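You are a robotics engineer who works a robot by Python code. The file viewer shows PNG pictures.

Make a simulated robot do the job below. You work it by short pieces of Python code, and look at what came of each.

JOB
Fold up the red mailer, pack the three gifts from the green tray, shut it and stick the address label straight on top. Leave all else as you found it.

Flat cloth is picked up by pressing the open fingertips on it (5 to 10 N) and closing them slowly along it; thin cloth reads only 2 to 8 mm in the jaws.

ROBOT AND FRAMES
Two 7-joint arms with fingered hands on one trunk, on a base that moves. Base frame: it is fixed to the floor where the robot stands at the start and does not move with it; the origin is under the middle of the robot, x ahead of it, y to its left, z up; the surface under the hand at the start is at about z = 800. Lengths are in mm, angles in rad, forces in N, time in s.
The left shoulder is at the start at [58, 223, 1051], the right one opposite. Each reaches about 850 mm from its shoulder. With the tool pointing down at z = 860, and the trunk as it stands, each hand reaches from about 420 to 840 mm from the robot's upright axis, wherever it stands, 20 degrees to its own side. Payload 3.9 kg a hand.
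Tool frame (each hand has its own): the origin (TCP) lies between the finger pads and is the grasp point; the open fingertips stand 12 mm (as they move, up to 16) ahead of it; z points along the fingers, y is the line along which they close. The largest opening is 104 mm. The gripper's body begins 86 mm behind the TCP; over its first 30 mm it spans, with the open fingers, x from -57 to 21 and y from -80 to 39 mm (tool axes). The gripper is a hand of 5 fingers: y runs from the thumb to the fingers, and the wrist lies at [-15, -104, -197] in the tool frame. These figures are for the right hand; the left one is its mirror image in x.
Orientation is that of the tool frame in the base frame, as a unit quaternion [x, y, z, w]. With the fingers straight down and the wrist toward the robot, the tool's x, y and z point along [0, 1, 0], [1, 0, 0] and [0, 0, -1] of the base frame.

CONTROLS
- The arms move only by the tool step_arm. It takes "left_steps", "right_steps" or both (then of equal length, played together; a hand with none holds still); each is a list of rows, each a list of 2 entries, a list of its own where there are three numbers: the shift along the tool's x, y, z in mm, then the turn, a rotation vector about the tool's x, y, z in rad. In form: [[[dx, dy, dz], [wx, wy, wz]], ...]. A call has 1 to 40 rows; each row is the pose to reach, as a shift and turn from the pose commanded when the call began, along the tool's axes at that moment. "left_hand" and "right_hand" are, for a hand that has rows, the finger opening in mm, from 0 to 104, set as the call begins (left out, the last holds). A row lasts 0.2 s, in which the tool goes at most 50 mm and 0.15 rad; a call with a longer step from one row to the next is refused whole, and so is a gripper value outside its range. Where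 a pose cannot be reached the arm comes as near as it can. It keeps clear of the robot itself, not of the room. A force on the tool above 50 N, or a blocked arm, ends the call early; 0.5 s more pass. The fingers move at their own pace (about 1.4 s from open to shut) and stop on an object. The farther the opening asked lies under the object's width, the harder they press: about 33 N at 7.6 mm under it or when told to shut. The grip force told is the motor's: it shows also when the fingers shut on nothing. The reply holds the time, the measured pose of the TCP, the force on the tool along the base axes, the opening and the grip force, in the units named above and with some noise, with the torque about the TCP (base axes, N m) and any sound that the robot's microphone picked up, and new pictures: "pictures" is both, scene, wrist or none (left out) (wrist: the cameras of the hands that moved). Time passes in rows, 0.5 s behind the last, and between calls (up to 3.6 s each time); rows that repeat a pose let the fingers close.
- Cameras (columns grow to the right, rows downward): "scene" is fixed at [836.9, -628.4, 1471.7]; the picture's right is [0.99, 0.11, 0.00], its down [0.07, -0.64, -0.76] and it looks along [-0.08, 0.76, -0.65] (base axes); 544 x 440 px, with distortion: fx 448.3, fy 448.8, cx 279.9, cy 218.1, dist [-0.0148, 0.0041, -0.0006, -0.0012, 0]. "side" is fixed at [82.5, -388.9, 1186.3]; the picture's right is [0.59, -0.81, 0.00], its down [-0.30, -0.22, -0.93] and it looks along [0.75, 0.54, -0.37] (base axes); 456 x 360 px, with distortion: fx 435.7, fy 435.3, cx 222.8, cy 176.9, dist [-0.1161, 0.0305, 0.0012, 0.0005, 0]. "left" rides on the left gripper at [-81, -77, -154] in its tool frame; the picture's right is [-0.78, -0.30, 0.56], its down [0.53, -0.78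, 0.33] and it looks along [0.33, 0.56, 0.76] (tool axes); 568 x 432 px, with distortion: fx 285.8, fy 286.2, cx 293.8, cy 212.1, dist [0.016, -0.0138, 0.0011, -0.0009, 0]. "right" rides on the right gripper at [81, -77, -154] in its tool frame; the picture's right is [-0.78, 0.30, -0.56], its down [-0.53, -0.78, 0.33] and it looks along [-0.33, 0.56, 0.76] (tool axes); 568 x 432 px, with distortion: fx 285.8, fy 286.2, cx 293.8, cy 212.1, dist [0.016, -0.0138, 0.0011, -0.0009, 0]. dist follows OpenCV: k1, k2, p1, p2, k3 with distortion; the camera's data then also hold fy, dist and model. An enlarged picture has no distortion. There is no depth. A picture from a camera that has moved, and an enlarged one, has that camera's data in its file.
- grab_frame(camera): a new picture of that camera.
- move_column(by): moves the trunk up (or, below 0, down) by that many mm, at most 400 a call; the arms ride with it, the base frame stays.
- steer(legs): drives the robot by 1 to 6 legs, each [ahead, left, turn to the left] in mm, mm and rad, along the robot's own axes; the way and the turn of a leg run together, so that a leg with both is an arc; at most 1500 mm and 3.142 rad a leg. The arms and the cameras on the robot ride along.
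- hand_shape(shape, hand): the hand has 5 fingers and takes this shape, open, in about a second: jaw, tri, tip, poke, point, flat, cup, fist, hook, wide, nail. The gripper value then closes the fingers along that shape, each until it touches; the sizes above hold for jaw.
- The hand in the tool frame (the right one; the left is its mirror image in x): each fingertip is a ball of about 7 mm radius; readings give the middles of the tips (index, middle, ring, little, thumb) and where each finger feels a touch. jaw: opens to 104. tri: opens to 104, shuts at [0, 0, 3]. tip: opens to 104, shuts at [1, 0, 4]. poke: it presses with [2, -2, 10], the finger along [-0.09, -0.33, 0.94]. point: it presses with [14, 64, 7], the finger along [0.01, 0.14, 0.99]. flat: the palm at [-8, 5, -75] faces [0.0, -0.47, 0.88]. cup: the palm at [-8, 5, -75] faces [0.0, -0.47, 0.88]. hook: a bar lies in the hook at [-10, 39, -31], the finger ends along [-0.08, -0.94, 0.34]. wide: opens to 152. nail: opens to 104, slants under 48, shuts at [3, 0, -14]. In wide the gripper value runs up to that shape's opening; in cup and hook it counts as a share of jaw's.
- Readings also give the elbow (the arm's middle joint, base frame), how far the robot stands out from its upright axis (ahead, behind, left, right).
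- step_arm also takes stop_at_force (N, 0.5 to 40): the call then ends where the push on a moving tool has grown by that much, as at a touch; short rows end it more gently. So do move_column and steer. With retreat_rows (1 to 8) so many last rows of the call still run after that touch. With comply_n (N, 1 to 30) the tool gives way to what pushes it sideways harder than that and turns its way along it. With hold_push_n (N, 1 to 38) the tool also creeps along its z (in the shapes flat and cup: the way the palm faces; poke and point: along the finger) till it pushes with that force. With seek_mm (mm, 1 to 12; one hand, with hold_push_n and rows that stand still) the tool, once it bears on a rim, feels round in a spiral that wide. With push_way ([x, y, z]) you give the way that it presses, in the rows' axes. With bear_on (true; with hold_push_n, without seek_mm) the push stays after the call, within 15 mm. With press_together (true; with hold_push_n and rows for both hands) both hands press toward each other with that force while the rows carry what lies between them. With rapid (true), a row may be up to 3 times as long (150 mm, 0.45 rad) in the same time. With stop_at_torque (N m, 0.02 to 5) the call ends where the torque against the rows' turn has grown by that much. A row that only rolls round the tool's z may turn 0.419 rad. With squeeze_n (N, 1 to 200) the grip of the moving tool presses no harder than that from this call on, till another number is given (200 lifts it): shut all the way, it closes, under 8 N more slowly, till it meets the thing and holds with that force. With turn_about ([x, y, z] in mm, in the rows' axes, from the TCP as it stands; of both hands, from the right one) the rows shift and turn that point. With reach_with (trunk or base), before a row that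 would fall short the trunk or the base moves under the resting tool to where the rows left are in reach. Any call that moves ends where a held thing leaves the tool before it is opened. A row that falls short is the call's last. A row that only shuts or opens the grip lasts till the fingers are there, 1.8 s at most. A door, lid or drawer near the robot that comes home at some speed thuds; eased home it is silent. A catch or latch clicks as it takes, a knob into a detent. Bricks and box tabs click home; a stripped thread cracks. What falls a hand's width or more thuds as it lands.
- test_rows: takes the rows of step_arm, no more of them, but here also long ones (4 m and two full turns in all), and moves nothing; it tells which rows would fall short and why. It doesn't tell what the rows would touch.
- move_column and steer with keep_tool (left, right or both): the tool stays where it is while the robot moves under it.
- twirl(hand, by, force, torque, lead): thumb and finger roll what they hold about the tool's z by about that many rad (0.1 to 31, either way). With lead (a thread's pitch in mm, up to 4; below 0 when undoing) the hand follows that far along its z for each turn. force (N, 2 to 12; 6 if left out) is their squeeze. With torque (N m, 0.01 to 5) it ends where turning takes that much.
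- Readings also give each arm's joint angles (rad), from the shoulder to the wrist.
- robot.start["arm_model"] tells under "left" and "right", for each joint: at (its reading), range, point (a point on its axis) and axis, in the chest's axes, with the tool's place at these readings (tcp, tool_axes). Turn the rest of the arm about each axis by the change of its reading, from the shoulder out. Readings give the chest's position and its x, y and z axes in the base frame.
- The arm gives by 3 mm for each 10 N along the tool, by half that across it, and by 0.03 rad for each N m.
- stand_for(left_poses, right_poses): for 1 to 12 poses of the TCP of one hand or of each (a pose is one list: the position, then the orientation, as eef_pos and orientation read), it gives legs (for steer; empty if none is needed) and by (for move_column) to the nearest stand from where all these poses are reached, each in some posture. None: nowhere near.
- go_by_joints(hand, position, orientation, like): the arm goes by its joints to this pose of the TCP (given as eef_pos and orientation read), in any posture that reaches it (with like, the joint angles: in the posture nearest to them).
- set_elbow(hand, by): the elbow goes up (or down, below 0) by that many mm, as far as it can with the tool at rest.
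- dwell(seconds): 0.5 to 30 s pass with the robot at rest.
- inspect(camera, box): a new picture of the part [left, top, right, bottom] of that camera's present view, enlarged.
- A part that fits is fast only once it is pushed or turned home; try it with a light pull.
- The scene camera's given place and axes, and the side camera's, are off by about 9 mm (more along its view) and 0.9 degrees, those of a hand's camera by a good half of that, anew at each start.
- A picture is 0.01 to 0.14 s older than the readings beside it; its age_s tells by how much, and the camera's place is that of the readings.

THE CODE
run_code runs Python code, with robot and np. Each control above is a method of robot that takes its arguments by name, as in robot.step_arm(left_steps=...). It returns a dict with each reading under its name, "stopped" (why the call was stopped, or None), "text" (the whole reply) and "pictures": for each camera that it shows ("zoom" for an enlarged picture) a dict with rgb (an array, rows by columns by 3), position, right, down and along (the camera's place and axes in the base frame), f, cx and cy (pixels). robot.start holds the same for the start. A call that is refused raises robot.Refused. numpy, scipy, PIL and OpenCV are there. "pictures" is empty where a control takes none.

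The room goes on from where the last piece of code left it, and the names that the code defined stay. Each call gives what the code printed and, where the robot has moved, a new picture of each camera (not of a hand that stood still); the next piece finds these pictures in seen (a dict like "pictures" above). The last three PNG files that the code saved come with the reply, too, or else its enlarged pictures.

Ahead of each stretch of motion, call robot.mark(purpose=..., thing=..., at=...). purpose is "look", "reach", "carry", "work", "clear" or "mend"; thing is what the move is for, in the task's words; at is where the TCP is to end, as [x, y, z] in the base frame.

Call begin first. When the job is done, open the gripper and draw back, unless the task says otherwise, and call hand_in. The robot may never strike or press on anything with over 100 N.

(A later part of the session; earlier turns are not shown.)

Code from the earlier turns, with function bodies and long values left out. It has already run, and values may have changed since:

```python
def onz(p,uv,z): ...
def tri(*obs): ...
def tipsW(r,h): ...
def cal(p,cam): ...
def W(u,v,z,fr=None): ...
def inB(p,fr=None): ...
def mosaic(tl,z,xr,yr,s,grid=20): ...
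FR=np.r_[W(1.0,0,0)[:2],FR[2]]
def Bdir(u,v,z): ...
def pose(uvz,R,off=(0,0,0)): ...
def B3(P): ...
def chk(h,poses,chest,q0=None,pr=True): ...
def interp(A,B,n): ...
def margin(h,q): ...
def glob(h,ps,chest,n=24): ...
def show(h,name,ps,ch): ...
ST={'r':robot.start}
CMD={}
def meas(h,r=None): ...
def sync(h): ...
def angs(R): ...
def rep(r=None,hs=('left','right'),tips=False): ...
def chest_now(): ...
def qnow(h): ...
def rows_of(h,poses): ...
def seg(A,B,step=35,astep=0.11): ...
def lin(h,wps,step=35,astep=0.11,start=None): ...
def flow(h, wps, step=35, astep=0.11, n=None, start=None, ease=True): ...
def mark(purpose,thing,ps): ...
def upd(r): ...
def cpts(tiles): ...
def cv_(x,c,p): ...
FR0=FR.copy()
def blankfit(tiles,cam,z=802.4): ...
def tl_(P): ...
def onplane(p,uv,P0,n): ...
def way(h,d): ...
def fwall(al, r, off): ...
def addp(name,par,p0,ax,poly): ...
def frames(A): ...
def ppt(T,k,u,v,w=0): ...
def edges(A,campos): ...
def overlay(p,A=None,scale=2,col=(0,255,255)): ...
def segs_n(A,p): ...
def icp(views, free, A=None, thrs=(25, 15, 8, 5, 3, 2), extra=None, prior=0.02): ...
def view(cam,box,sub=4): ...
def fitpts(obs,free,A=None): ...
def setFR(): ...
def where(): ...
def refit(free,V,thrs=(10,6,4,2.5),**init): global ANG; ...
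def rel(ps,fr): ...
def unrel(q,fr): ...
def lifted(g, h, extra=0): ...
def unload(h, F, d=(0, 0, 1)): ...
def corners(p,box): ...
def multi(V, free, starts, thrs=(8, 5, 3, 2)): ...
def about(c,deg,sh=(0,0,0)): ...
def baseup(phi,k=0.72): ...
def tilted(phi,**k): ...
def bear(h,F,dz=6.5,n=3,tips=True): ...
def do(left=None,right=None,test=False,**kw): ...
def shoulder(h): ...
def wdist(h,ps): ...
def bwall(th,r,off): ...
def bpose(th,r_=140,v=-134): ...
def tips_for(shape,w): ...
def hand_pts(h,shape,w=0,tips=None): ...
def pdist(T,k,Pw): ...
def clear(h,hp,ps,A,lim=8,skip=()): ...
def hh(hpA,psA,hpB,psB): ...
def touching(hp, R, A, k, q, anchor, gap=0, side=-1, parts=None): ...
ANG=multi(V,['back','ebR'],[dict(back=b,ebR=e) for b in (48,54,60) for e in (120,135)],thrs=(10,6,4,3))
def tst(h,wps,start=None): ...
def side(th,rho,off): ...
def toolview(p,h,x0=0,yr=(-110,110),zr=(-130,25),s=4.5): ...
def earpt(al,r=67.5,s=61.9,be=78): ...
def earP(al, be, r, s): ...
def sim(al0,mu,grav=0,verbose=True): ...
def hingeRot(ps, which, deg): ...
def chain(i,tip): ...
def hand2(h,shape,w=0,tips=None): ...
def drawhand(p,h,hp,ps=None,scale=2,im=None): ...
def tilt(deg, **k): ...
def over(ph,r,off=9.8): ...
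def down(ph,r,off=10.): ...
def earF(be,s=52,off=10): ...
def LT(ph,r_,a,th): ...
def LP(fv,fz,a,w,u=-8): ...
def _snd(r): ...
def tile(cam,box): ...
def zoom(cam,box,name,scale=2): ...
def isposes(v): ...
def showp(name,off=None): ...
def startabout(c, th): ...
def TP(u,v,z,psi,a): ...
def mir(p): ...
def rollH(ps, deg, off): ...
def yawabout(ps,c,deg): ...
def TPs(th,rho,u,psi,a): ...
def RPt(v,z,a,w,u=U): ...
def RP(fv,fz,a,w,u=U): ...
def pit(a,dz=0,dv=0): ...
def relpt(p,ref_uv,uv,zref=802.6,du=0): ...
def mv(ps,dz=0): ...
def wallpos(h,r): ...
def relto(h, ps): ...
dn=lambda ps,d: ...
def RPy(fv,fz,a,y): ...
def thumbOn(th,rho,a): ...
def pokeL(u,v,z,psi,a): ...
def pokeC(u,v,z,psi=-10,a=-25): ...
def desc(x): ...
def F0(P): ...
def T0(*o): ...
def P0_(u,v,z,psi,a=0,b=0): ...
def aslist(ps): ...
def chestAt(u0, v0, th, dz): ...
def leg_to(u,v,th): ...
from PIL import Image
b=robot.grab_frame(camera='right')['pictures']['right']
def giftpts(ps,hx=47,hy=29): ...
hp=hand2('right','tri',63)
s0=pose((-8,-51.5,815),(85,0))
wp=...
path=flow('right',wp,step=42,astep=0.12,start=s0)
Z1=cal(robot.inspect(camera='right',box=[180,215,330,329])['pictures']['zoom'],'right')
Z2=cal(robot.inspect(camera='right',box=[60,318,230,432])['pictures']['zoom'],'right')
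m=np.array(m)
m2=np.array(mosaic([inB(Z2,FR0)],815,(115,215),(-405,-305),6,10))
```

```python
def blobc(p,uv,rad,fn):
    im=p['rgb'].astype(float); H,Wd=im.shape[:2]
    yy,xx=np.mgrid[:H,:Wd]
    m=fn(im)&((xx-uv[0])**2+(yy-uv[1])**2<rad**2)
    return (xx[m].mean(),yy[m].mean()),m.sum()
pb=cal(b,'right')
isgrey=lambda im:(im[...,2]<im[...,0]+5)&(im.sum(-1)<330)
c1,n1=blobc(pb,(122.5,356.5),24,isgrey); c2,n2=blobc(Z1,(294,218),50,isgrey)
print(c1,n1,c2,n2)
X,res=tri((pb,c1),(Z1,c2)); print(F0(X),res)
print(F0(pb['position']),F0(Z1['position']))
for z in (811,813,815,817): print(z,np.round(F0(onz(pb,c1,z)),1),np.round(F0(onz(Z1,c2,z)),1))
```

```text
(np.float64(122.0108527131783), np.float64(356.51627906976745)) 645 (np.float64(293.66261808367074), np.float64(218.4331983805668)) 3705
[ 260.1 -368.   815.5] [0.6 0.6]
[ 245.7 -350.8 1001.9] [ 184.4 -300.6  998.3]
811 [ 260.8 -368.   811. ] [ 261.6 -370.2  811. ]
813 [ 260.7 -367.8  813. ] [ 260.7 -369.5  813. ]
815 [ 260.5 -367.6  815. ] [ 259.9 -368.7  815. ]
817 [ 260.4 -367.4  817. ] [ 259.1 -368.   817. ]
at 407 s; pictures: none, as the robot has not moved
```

```python
G=P0_(261.5,-367.5,815.4,3)
mark('reach','ribbon spool',G)
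r=do(right=flow('right',[P0_(261.5,-367.5,828,3),G],step=10),stop_at_force=5,quiet=True)
if not r['stopped']:
    r=do(right=[G]*3,right_hand=42,squeeze_n=12,quiet=True)
rep(hs=('right',),tips=True)
```

```text
r t 410.4 tcp [ 273.3 -387.9  815.8] ang [ 4.4 -0.1 -0.1] F [0.6 0.1 0.3] w 48.2 g 11.7 q [0.89, 1.14, -0.55, 1.62, 0.88, -1.26, 0.62]
   tips [[303.7, -376.6, 811.5], [304.1, -394.2, 811.9], [268.2, -414.0, 876.4], [268.6, -424.4, 881.2], [239.3, -389.3, 812.3]]
   > left_mean force: [-0.01, 0.2, -0.25]
   > right_mean force: [-0.06, -0.19, 0.79]
   > right_touch: [[7.9, 25.9, 4.0], [-8.3, 26.0, 4.1], -, -, [0.8, -28.5, 2.1]]
   > right joints allow a turn about the tool's z of: [2.443, -1.745]
at 410 s; pictures: scene, right, side
```

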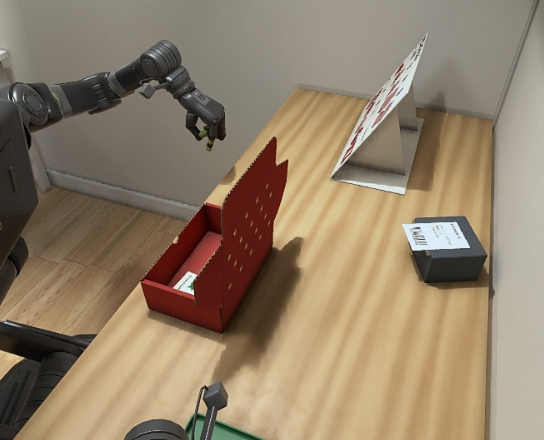

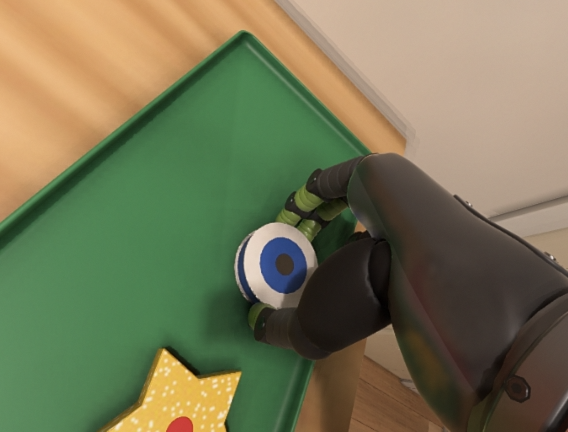

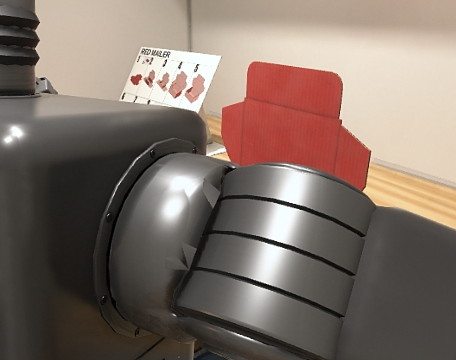

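```python
A3=dict(ANG); d=Bdir(-2.5,0,0); A3['x']+=d[0]; A3['y']+=d[1]
wp=[P0_(260,-366,850,3), P0_(170,-340,900,12), pose((50,-270,918),(30,0)), pose((-22,-170,922),(36,0)), pose((-18,-50,918),(28,0)), pose((-12,8,885),(20,0)), pose((-11,11,821),(20,0))]
path=flow('right',wp,step=40)
hp=hand2('right','tri',50)
for ps in path:
    print(np.round(B3(ps[0]),0), clear('right',hp,ps,A3,lim=18), round(wdist('right',ps)))
print(clear('right',hand2('right','tri',68),pose((-11,11,814),(20,0)),A3,lim=18))
print(do(right=path,test=True)['text'][:200])
```

```text
[ 273. -386.  834.] [] 468
[ 261. -382.  867.] [] 456
[ 229. -375.  885.] [] 427
[ 195. -366.  897.] [] 395
[ 161. -352.  904.] [] 365
[ 129. -334.  910.] [] 336
[  99. -313.  913.] [] 310
[  71. -289.  916.] [] 286
[  44. -264.  918.] [] 265
[  17. -238.  920.] [] 246
[  -7. -210.  921.] ['dustR-middle 17(228,-194,in)'] 233
[ -22. -176.  922.] [] 235
[ -22. -139.  922.] [] 254
[ -20. -101.  921.] [] 278
[-19. -64. 919.] [] 306
[-16. -28. 913.] [] 337
[-13.   3. 894.] [] 365
[-11.  10. 858.] [] 370
[-11.  11. 832.] [] 372
[-11.  11. 821.] ['base-middle 7(24,13,in)', 'table-middle 10'] 373
['base-middle 0(33,16,in)', 'table-middle 3']
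20 rows: right hand would fall short: row 11 (row 11: joint 4 at its end (1 is at the shoulder); short by 11.0 mm and 0.0 rad; another posture of the arm reaches the last pose; with reach_with the robot looks for a place from which the rows are in reach)
right fingertips at the last pose, as now bent (base frame): [[670.0, -9.0, 817.0], [671.0, -27.0, 817.0], [635.0, -45.0, 882.0], [635.0, -56.0, 887.0], [606.0, -21.0, 818.0]]
right hand would fall short: row 11 (row 11: joint 4 at its end (1 is at the shoulder); short by 11.0 mm and 0.0 rad; another posture of the arm reaches the last pose; with reach_with the robot looks
at 410 s; pictures: scene, side
```

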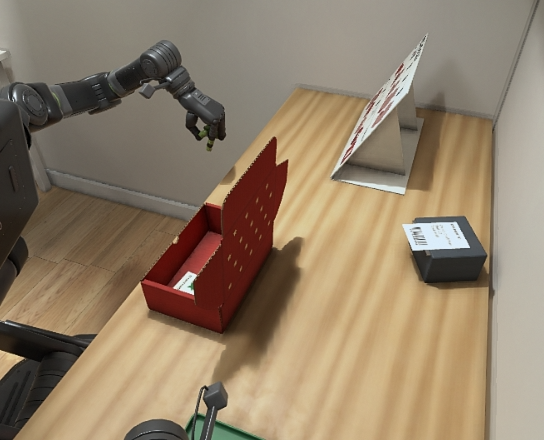

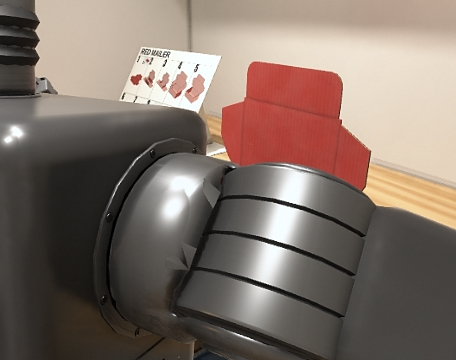

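```python
wp=[P0_(260,-366,850,5), P0_(175,-340,898,25), pose((55,-272,912),(52,0)), pose((-17,-175,918),(68,0)), pose((-16,-55,915),(48,0)), pose((-13,8,885),(28,0)), pose((-13,12,821),(25,0))]
path=flow('right',wp,step=40,astep=0.12)
ok=True
for ps in path:
    c=clear('right',hp,ps,A3,lim=14,skip=('base','table'))
    if c: print(np.round(B3(ps[0]),0), c); 
print(min(wdist('right',ps) for ps in path),len(path))
t=do(right=path,test=True)['text'][:100]
```

```text
[-13.  12. 821.] ['table-middle 10']
267 21
21 rows: every row is in reach
right fingertips at the last pose, as now bent (base frame): [[668.0, -4.0, 817.0], [669.0, -22.0, 817.0], [635.0, -44.0, 882.0], [636.0, -55.0, 887.0], [605.0, -22.0, 818.0]]
at 410 s; pictures: scene, side
```

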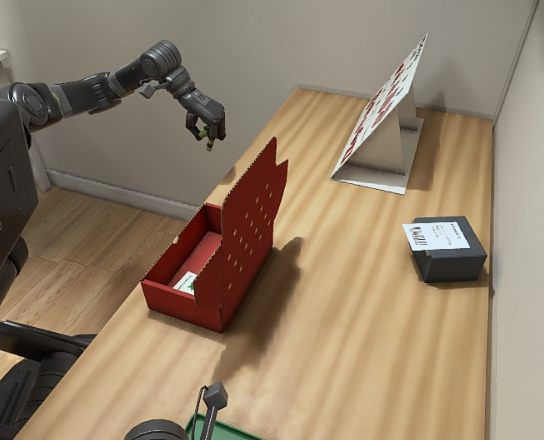

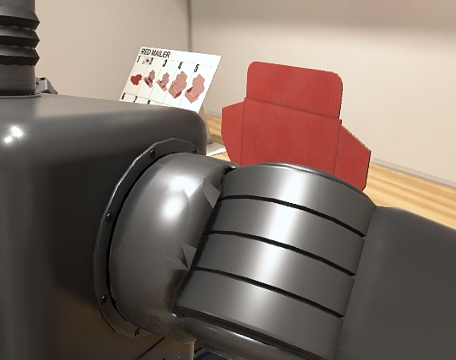

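```python
mark('carry','ribbon spool',pose((-13,12,814),(25,0)))
r=do(right=path,quiet=True)
if not r['stopped']:
    r=do(right=flow('right',[pose((-13,12,812.5),(25,0))],n=4,ease=False),stop_at_force=2.5,quiet=True)
rep(hs=('right',),tips=True)
```

```text
STOPPED: stopped in row 4 (right hand): the force on the tool changed by as much as was asked; the commanded pose now lies on the row's line, as far along as the tool got
r t 417.4 tcp [-12.6  12.1 814.7] ang [25.   0.  -0.3] F [-0.1 -0.9  0.2] w 47.3 g 12.3 q [1.44, 0.34, -1.4, 2.04, 0.69, -1.76, 1.5]
   tips [[10.6, 33.2, 810.5], [18.5, 17.0, 810.7], [-5.5, -11.7, 880.3], [-1.0, -23.0, 884.6], [-44.0, -1.2, 811.3]]
   > right_touch: [[7.3, 25.9, 3.9], [-7.4, 24.5, 3.8], -, -, [0.7, -29.4, 3.4]]
   > right joints allow a turn about the tool's z of: [1.571, -4.189]
   > stopped in row 4 (right hand): the force on the tool changed by as much as was asked; the commanded pose now lies on the row's line, as far along as the tool got
at 417 s; pictures: scene, right, side
```

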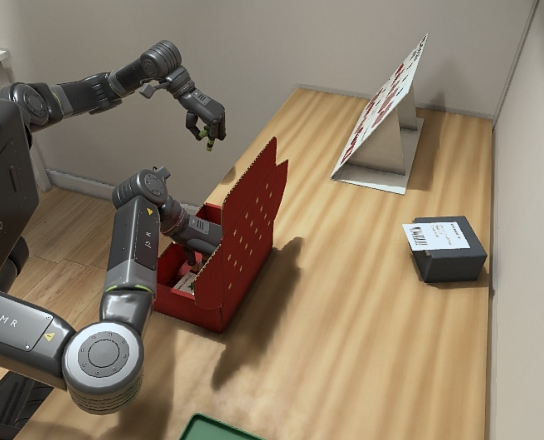

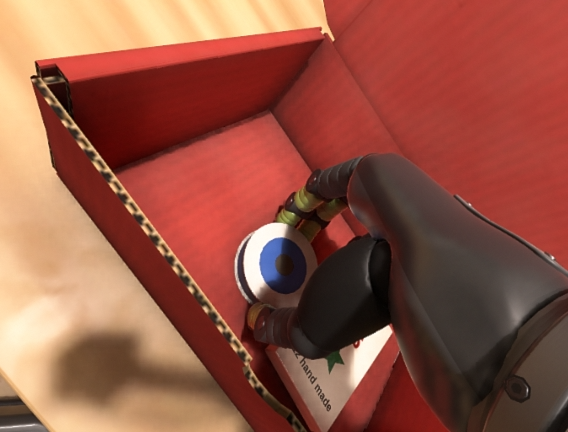

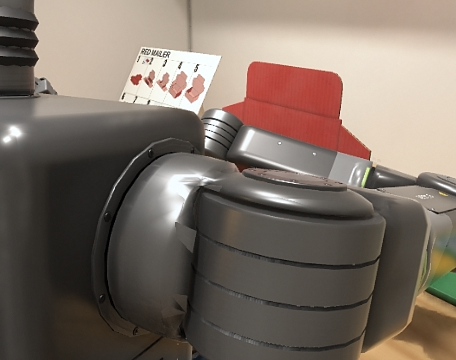

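```python
RIGHT7=cal(robot.inspect(camera='right',box=[0,0,420,320])['pictures']['zoom'],'right')
Image.fromarray(overlay(RIGHT7,A3)).save('a.png')
s0=pose((-12.5,12.5,815.5),(25,0))
c=np.array([165.7,-354.4]); e=np.array([np.cos(np.radians(44.5)),np.sin(np.radians(44.5))]); ex=np.array([-e[1],e[0]])
g=c+4.3*e+0.8*ex; print(g)
wp=[pose((-12,13,850),(25,0)),pose((-13,8,900),(29,0)), pose((-16,-60,915),(48,0)), pose((-17,-175,917),(68,0)), pose((60,-280,900),(58,0)), P0_(g[0]-12,g[1]+5,866,46), P0_(g[0],g[1],842,44.5)]
path=flow('right',wp,step=42,astep=0.12,start=s0)
hp=hand2('right','tri',68)
for ps in path:
    print(np.round(B3(ps[0]),0), clear('right',hp,ps,A3,lim=14,skip=('base',)), round(wdist('right',ps)))
t=do(right=[s0,s0]+path+[P0_(g[0],g[1],815.4,44.5)],test=True)['text'][:60]
for ps_ in (10,15,20,25,30):
    for vv in (62,68):
        print(ps_,vv,clear('right',hand2('right','tri',62),pose((12,vv,814),(ps_,0)),A3,lim=14,skip=('base','table')))
```

```text
[ 168.20624952 -350.8154898 ]
[-12.  13. 835.] [] 367
[-12.  12. 873.] [] 365
[-13.   6. 902.] [] 359
[-14. -12. 909.] [] 343
[-15. -38. 914.] [] 322
[-16. -67. 915.] [] 304
[ -17. -101.  916.] [] 287
[ -17. -139.  917.] [] 275
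[ -17. -176.  917.] [] 270
[  -4. -211.  914.] [] 268
[  20. -240.  909.] ['dustR-middle 12(218,-197,in)'] 283
[  47. -267.  903.] [] 304
[  73. -293.  897.] [] 326
[ 101. -319.  891.] [] 351
[ 130. -343.  884.] [] 379
[ 160. -363.  872.] [] 406
[ 176. -371.  853.] [] 420
[ 180. -372.  842.] [] 423
21 rows: every row is in reach
right fingertips at the last pose, as now bent (base frame): [[738.0, -418.0, 809.0], [747.0, -434.0, 809.0], [725.0, -465.0, 879.0], [730.0, -476.0, 883.0], [686.0, -457.0, 810.0]]
10 62 ['back-middle -4(123,61,in)', 'lid-middle 8(142,59,in)', 'table-middle 3']
10 68 ['back-middle -4(123,67,in)', 'lid-middle 8(142,65,in)', 'table-middle 3']
15 62 ['back-middle -4(123,66,in)', 'lid-middle 8(142,63,in)', 'table-middle 3']
15 68 ['back-middle -4(123,72,in)', 'lid-middle 8(142,69,in)', 'table-middle 3']
20 62 ['back-middle -3(123,71,in)', 'lid-middle 8(142,67,in)', 'table-middle 3']
20 68 ['back-middle -3(123,77,in)', 'lid-middle 8(142,73,in)', 'innL-index 11(59,228,out)', 'table-middle 3']
25 62 ['back-middle -2(123,76,in)', 'lid-middle 9(142,71,in)', 'innL-index 13(57,228,out)', 'table-middle 3']
25 68 ['back-middle -2(123,82,in)', 'lid-middle 9(142,77,in)', 'ebL-index 10(124,138,in)', 'outL-index 14(57,170,in)', 'strL-index 12(48,224,in)', 'innL-index 7(57,228,out)', 'table-middle 3']
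30 62 ['back-middle -1(123,81,in)', 'lid-middle 10(142,75,in)', 'ebL-index 13(124,141,in)', 'innL-index 10(54,228,out)', 'table-middle 3']
30 68 ['back-middle -1(123,87,in)', 'lid-middle 10(142,81,in)', 'ebL-index 7(124,141,in)', 'outL-index 10(54,170,in)', 'strL-index 10(46,221,in)', 'innL-index 4(54,228,out)', 'table-middle 3']
at 417 s; pictures: scene, side, a.png
```

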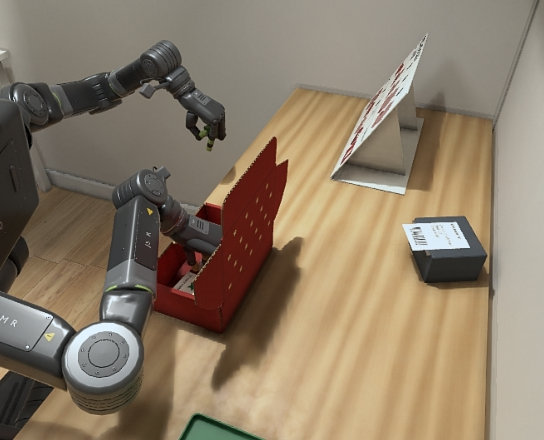

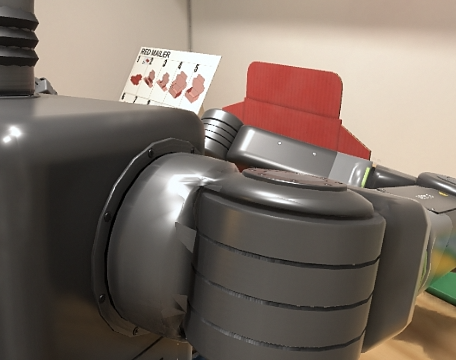

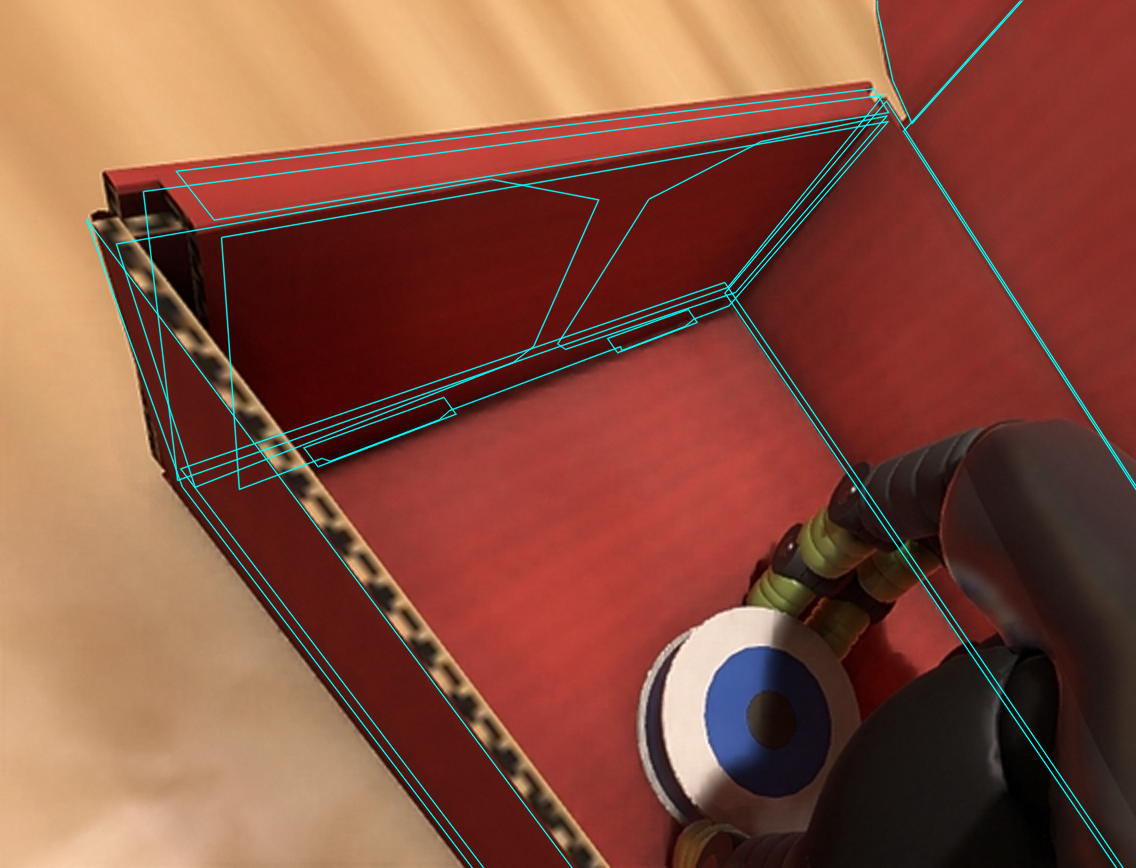

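```python
wp=[pose((-12,13,850),(25,0)),pose((-13,8,900),(29,0)), pose((-16,-60,915),(48,0)), pose((-18,-177,917),(68,0)), pose((57,-283,900),(58,0)), P0_(g[0]-12,g[1]+5,866,46), P0_(g[0],g[1],842,44.5)]
path=flow('right',wp,step=42,astep=0.12,start=s0)
mark('clear','ribbon spool',wp[1])
r=do(right=[s0,s0,s0]+path[:3],right_hand=66,quiet=True)
mark('reach','star',P0_(g[0],g[1],815.4,44.5))
if not r['stopped']: r=do(right=path[3:],quiet=True)
rep(hs=('right',),tips=True)
Z2=cal(robot.inspect(camera='right',box=[170,190,370,342])['pictures']['zoom'],'right')
m2=np.array(mosaic([inB(Z2,FR0)],815,(115,215),(-405,-305),6,10)); Image.fromarray(m2).save('b.png')
print([np.round(F0(W(*t)),1) for t in tipsW(ST['r'],'right')])
```

```text
r t 423.2 tcp [ 177.5 -370.8  840.4] ang [45.7 -0.1  0.5] F [-0.8 -0.5 -0.7] w 66.8 g 0.0 q [1.19, 1.5, -1.03, 1.82, 1.61, -0.93, -0.1]
   tips [[199.2, -335.9, 836.3], [212.9, -347.7, 837.0], [190.5, -393.8, 896.5], [198.3, -402.4, 902.3], [149.2, -400.8, 837.5]]
   > right joints allow a turn about the tool's z of: [2.967, -2.793]
[array([ 733.5, -402.6,  836.3]), array([ 743., -418.,  837.]), array([ 707.8, -455.3,  896.5]), array([ 712.6, -465.8,  902.3]), array([ 666.2, -449.5,  837.5])]
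at 423 s; pictures: scene, right, side, b.png
```

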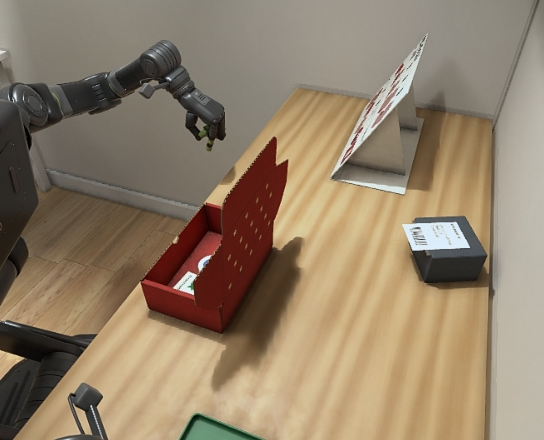

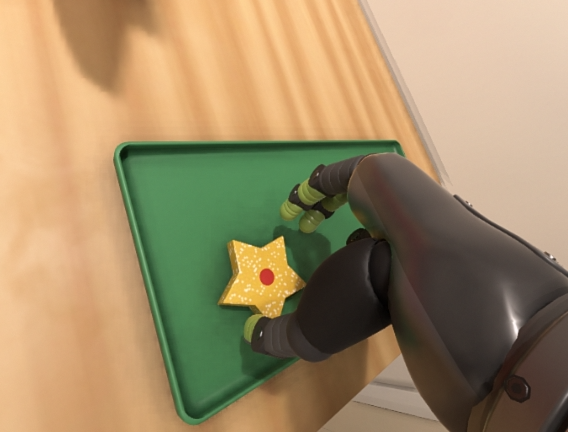

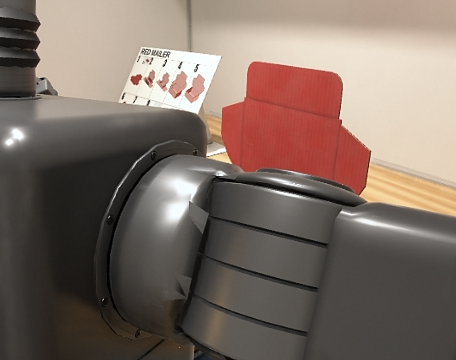

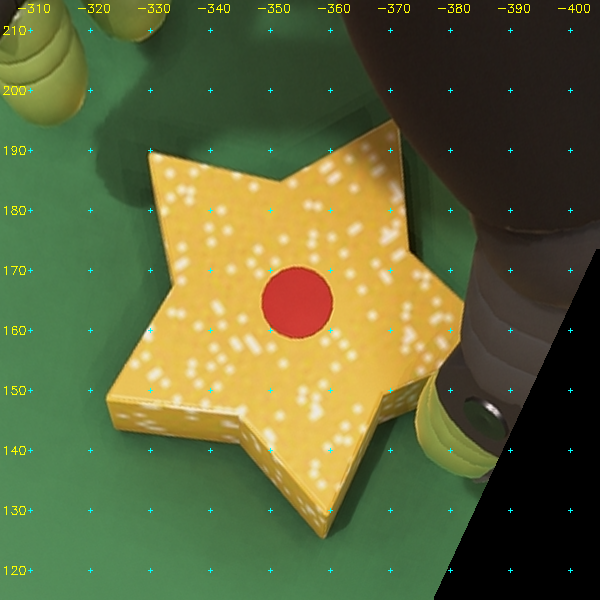

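```python
G=P0_(167.5,-351,815.2,44.5)
mark('reach','star',G)
r=do(right=flow('right',[P0_(167.5,-351,826,44.5),G],step=10),stop_at_force=5,quiet=True)
if not r['stopped']:
    r=do(right=[G]*3,right_hand=38,squeeze_n=12,quiet=True)
rep(hs=('right',),tips=True)
```

```text
STOPPED: stopped in row 5 (right hand): the force on the tool changed by as much as was asked; the commanded pose now lies on the row's line, as far along as the tool got
r t 425.3 tcp [ 178.8 -372.3  814.8] ang [45.7 -0.2  0.4] F [ 0.7 -0.5  1.2] w 67.1 g 0.0 q [1.14, 1.5, -1.06, 1.81, 1.59, -0.86, -0.12]
   tips [[200.6, -337.4, 810.7], [214.1, -350.3, 811.1], [191.8, -395.2, 870.9], [199.5, -403.8, 876.7], [150.6, -402.3, 811.9]]
   > right_touch: [-, [-12.7, 40.6, 12.0], -, -, -]
   > right joints allow a turn about the tool's z of: [2.967, -2.793]
   > stopped in row 5 (right hand): the force on the tool changed by as much as was asked; the commanded pose now lies on the row's line, as far along as the tool got
at 425 s; pictures: scene, right, side
```

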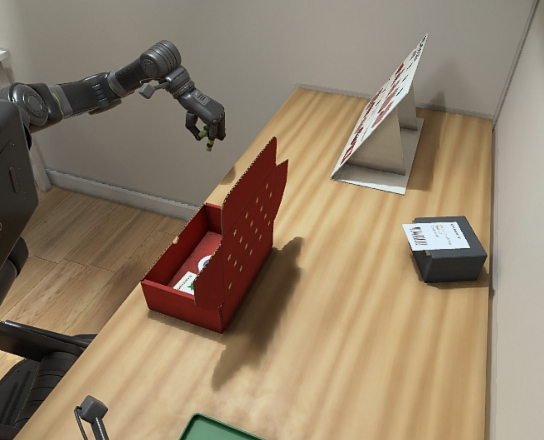

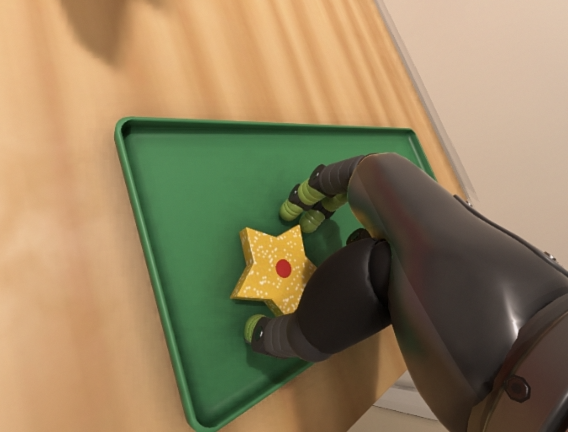

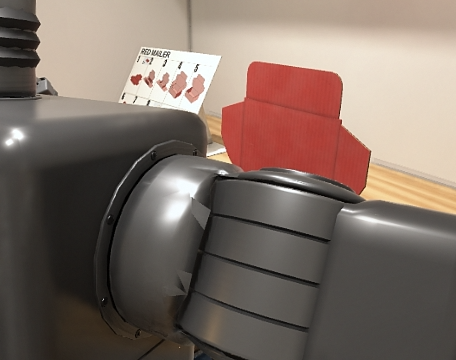

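```python
G=dn(CMD['right'],-1.0)
print(np.round(F0(G[0]),1))
r=do(right=[G]*3,right_hand=38,squeeze_n=12,quiet=True)
rep(hs=('right',),tips=True)
```

```text
[ 167.2 -351.1  815.8]
r t 427.0 tcp [ 178.6 -371.9  814.9] ang [45.7 -0.1  0.5] F [ 0.3 -0.3  0. ] w 53.3 g 12.2 q [1.14, 1.5, -1.06, 1.81, 1.59, -0.86, -0.12]
   tips [[196.1, -341.1, 810.3], [208.5, -352.8, 810.5], [192.2, -394.3, 878.1], [200.8, -402.8, 883.9], [154.2, -397.0, 812.1]]
   > left_mean force: [0.15, 0.0, 0.08]
   > right_mean force: [0.36, -0.03, 0.33]
   > right_touch: [[6.8, 29.6, 3.9], [-6.0, 30.9, 3.8], -, -, [-0.1, -30.4, 3.4]]
   > right joints allow a turn about the tool's z of: [2.967, -2.793]
at 427 s; pictures: scene, right, side
```

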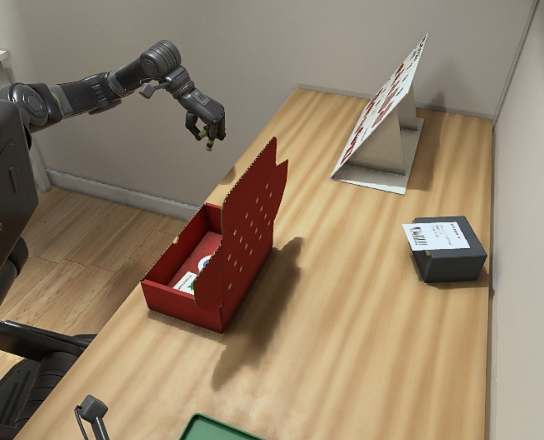

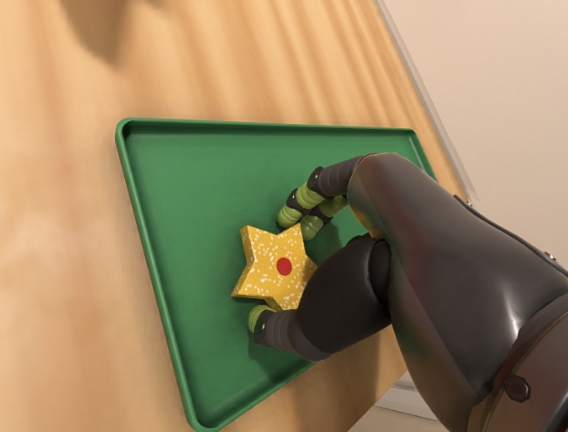

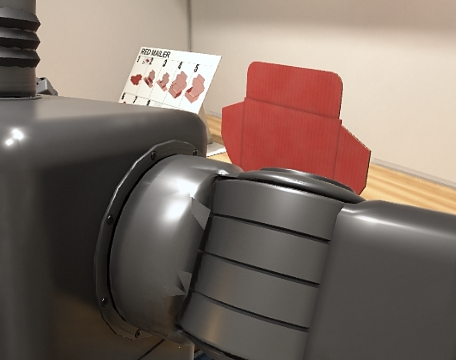

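```python
wp=[P0_(165,-350,850,45), pose((110,-325,893),(50,0)), pose((45,-275,912),(57,0)), pose((-20,-175,918),(68,0)), pose((-20,-45,917),(48,0)), pose((-9,55,895),(26,0)), pose((-5,67,858),(20,0)), pose((-5,67,821),(20,0))]
path=flow('right',wp,step=40,astep=0.12)
hp=hand2('right','tri',54)
for ps in path:
    print(np.round(B3(ps[0]),0), clear('right',hp,ps,A3,lim=16,skip=('base',)), round(wdist('right',ps)))
print(clear('right',hand2('right','tri',64),pose((-5,67,814),(20,0)),A3,lim=18))
t=do(right=path,test=True)['text'][:200]
```

```text
[ 178. -372.  835.] [] 422
[ 164. -363.  867.] [] 408
[ 136. -343.  883.] [] 379
[ 106. -322.  895.] [] 351
[  76. -301.  905.] [] 325
[  47. -277.  912.] [] 301
[  20. -249.  915.] [] 282
[  -4. -219.  917.] [] 267
[ -19. -184.  918.] [] 266
[ -20. -146.  918.] [] 273
[ -20. -107.  918.] [] 285
[-20. -69. 917.] [] 304
[-20. -32. 917.] [] 327
[-17.   3. 913.] [] 355
[-13.  34. 906.] [] 385
[ -9.  56. 894.] [] 409
[ -5.  67. 859.] ['strL-index 13(38,225,in)', 'innL-index 13(38,203,out)'] 424
[ -5.  67. 833.] ['ebL-index 16(141,155,in)', 'strL-index 14(37,226,in)', 'innL-index 13(40,210,out)'] 425
[ -5.  67. 821.] ['ebL-index 16(130,154,in)', 'strL-index 16(35,227,in)', 'innL-index 13(40,222,out)', 'table-middle 10'] 425
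['base-middle 0(37,71,in)', 'back-middle 13(123,76,in)', 'ebL-index 15(124,152,in)', 'strL-index 16(33,228,in)', 'innL-index 12(42,228,out)', 'table-middle 3']
19 rows: every row is in reach
right fingertips at the last pose, as now bent (base frame): [[694.0, 44.0, 816.0], [695.0, 26.0, 816.0], [655.0, 7.0, 884.0], [656.0, -4.0, 889.0], [626.0, 30.0, 817.0]]
at 427 s; pictures: scene, side
```

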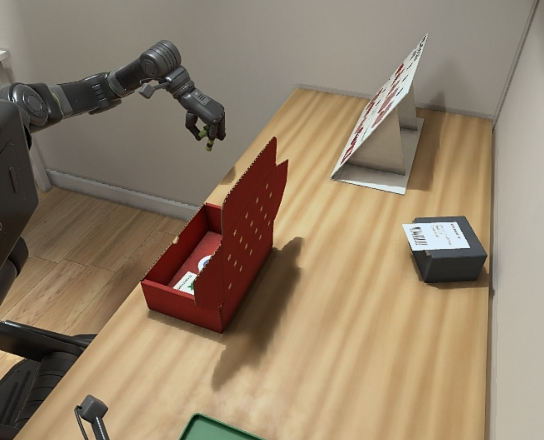

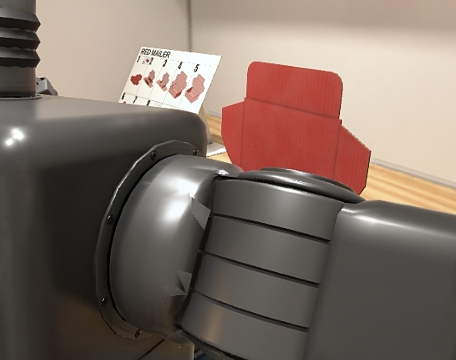

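```python
wp=[P0_(165,-350,850,45), pose((110,-325,893),(50,0)), pose((45,-275,912),(57,0)), pose((-20,-175,918),(68,0)), pose((-20,-45,917),(48,0)), pose((-10,56,895),(23,0)), pose((-7,69,858),(15,0)), pose((-7,69,821),(15,0))]
path=flow('right',wp,step=40,astep=0.12)
mark('carry','star',pose((-7,69,814),(15,0)))
r=do(right=path,quiet=True)
if not r['stopped']:
    r=do(right=flow('right',[pose((-7,69,812.8),(15,0))],n=4,ease=False),stop_at_force=2.5,quiet=True)
rep(hs=('right',),tips=True)
```

```text
STOPPED: stopped in row 3 (right hand): the force on the tool changed by as much as was asked; the commanded pose now lies on the row's line, as far along as the tool got
r t 432.5 tcp [ -7.2  70.9 820.9] ang [15.2  0.2 -0.2] F [0.1 0.7 2. ] w 53.2 g 11.7 q [1.64, 0.14, -1.55, 1.78, 0.83, -1.72, 1.73]
   tips [[22.3, 88.7, 817.4], [27.5, 70.2, 816.9], [-5.9, 45.4, 885.9], [-2.6, 34.1, 892.2], [-41.6, 61.1, 818.1]]
   > right_touch: [[6.4, 29.8, 2.6], [-7.1, 30.6, 3.7], -, -, [-0.9, -29.6, 2.7]]
   > right joints allow a turn about the tool's z of: [1.745, -4.014]
   > stopped in row 3 (right hand): the force on the tool changed by as much as was asked; the commanded pose now lies on the row's line, as far along as the tool got
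at 433 s; pictures: scene, right, side
```

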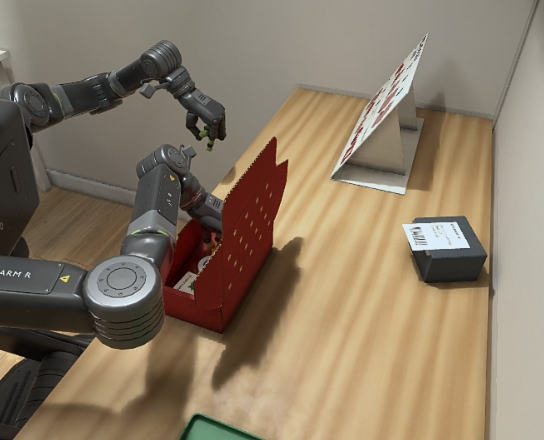

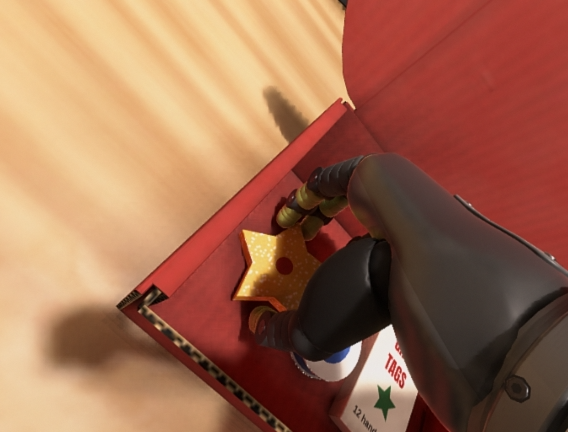

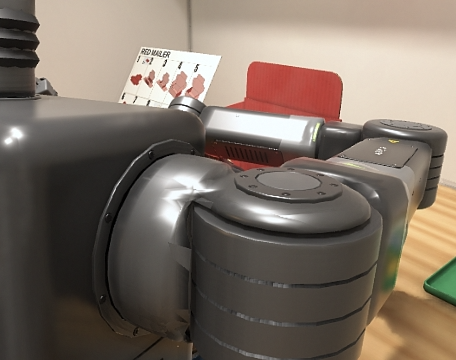

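```python
r=robot.dwell(seconds=0.5); upd(r); rep(r,hs=('right',),tips=True)
Z3=cal(robot.inspect(camera='right',box=[200,200,420,432])['pictures']['zoom'],'right')
Image.fromarray(Z3['rgb']).resize((Z3['rgb'].shape[1]*2,Z3['rgb'].shape[0]*2),Image.LANCZOS).save('a.png')
m2=np.array(mosaic([inB(Z3,FR)],814,(-80,60),(-60,120),5,10)); Image.fromarray(m2).save('b.png')
zoom('scene',[100,120,300,340],'c.png')
```

```text
r t 433.0 tcp [ -8.4  69.7 822.3] ang [15.2  0.2 -0.2] F [-0.6  0.7  1.1] w 53.2 g 12.4 q [1.63, 0.14, -1.55, 1.78, 0.83, -1.72, 1.73]
   tips [[21.2, 87.6, 818.8], [27.0, 70.4, 819.8], [-5.1, 45.0, 886.8], [-3.6, 33.0, 893.6], [-42.7, 59.9, 819.5]]
   > left_mean force: [0.56, -0.15, -0.33]
   > right_mean force: [0.39, 0.45, 1.48]
   > right_touch: [[7.7, 30.0, 3.2], [-6.7, 30.8, 4.1], -, -, [-1.0, -30.0, 3.3]]
at 433 s; pictures: scene, side, a.png, b.png, c.png
```

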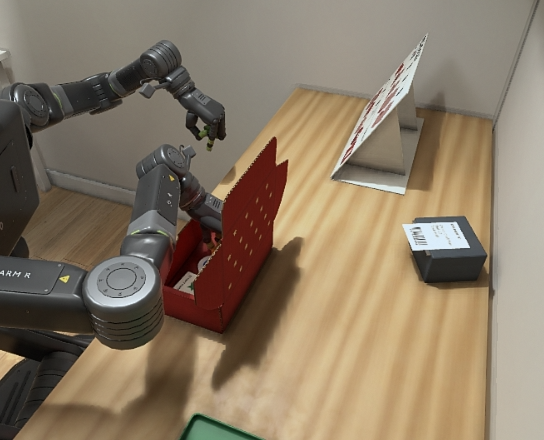

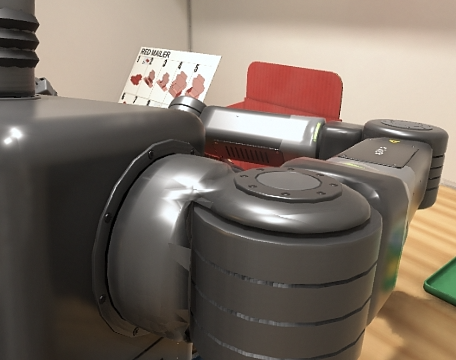

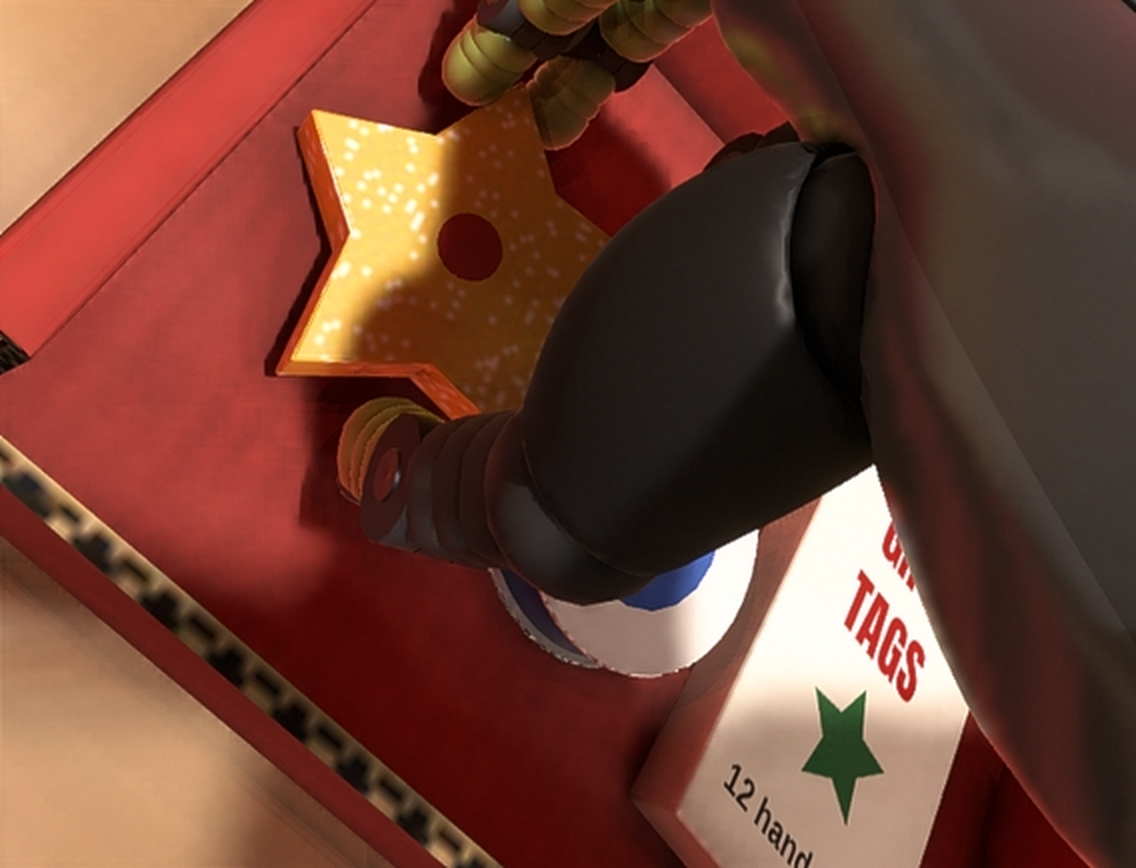

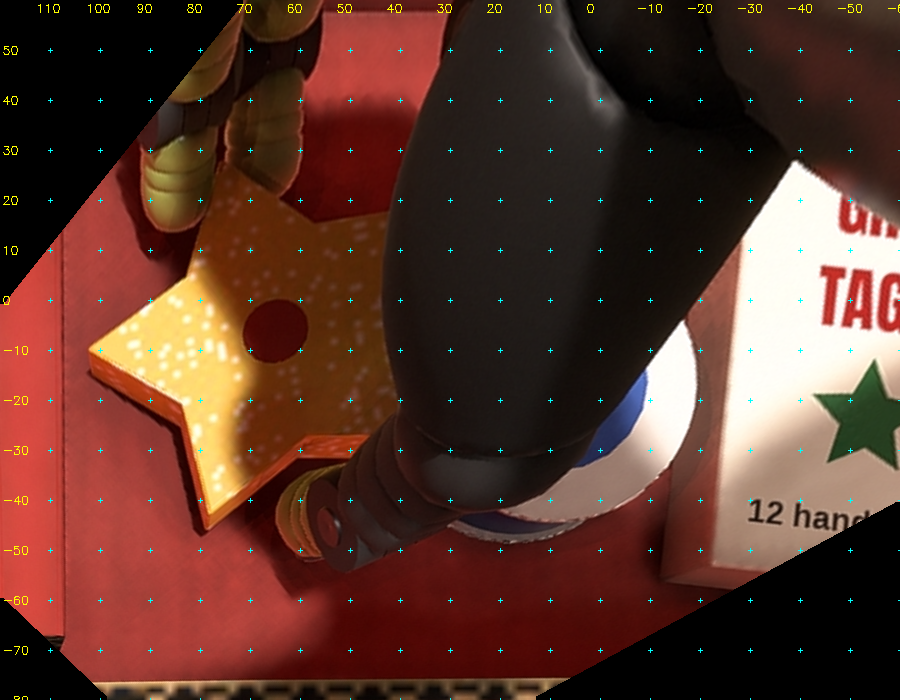

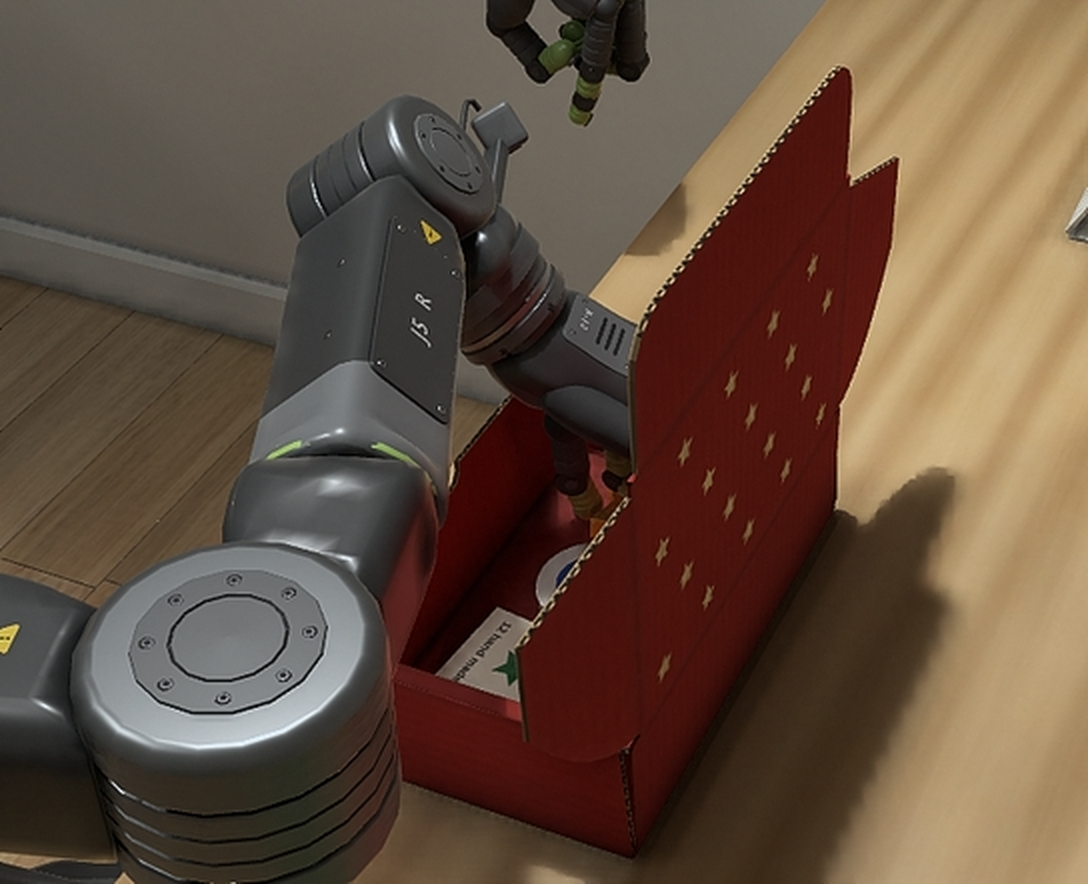

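```python
print(clear('right',hand2('right','tri',62),pose((0,73,814),(15,0)),A3,lim=18))
mark('mend','star',pose((0,73,814),(15,0)))
r=do(right=flow('right',[pose((0,73,821.5),(15,0)),pose((0,73,813),(15,0))],n=7,ease=False),stop_at_force=4,quiet=True)
rep(hs=('right',),tips=True)
```

```text
['base-middle 0(41,74,in)', 'back-middle 8(122,77,in)', 'ebL-index 13(124,146,in)', 'outL-index 17(49,170,in)', 'strL-index 13(37,226,in)', 'innL-index 10(49,228,out)', 'table-middle 3']
STOPPED: stopped in row 7 (right hand): the force on the tool changed by as much as was asked; the commanded pose now lies on the row's line, as far along as the tool got
r t 435.2 tcp [1.000e-01 7.220e+01 8.149e+02] ang [15.1 -0.2  0.2] F [ 0.9 -0.2  1.7] w 53.1 g 12.1 q [1.62, 0.15, -1.56, 1.77, 0.81, -1.7, 1.72]
   tips [[29.7, 90.0, 811.8], [35.2, 73.2, 811.0], [2.9, 46.7, 879.2], [4.3, 34.7, 885.8], [-34.6, 62.4, 811.9]]
   > right_touch: [[6.2, 30.1, 4.6], [-6.0, 30.9, 3.9], -, -, [0.3, -31.5, 2.6]]
   > right joints allow a turn about the tool's z of: [1.745, -4.014]
   > stopped in row 7 (right hand): the force on the tool changed by as much as was asked; the commanded pose now lies on the row's line, as far along as the tool got
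at 435 s; pictures: scene, right, side
```

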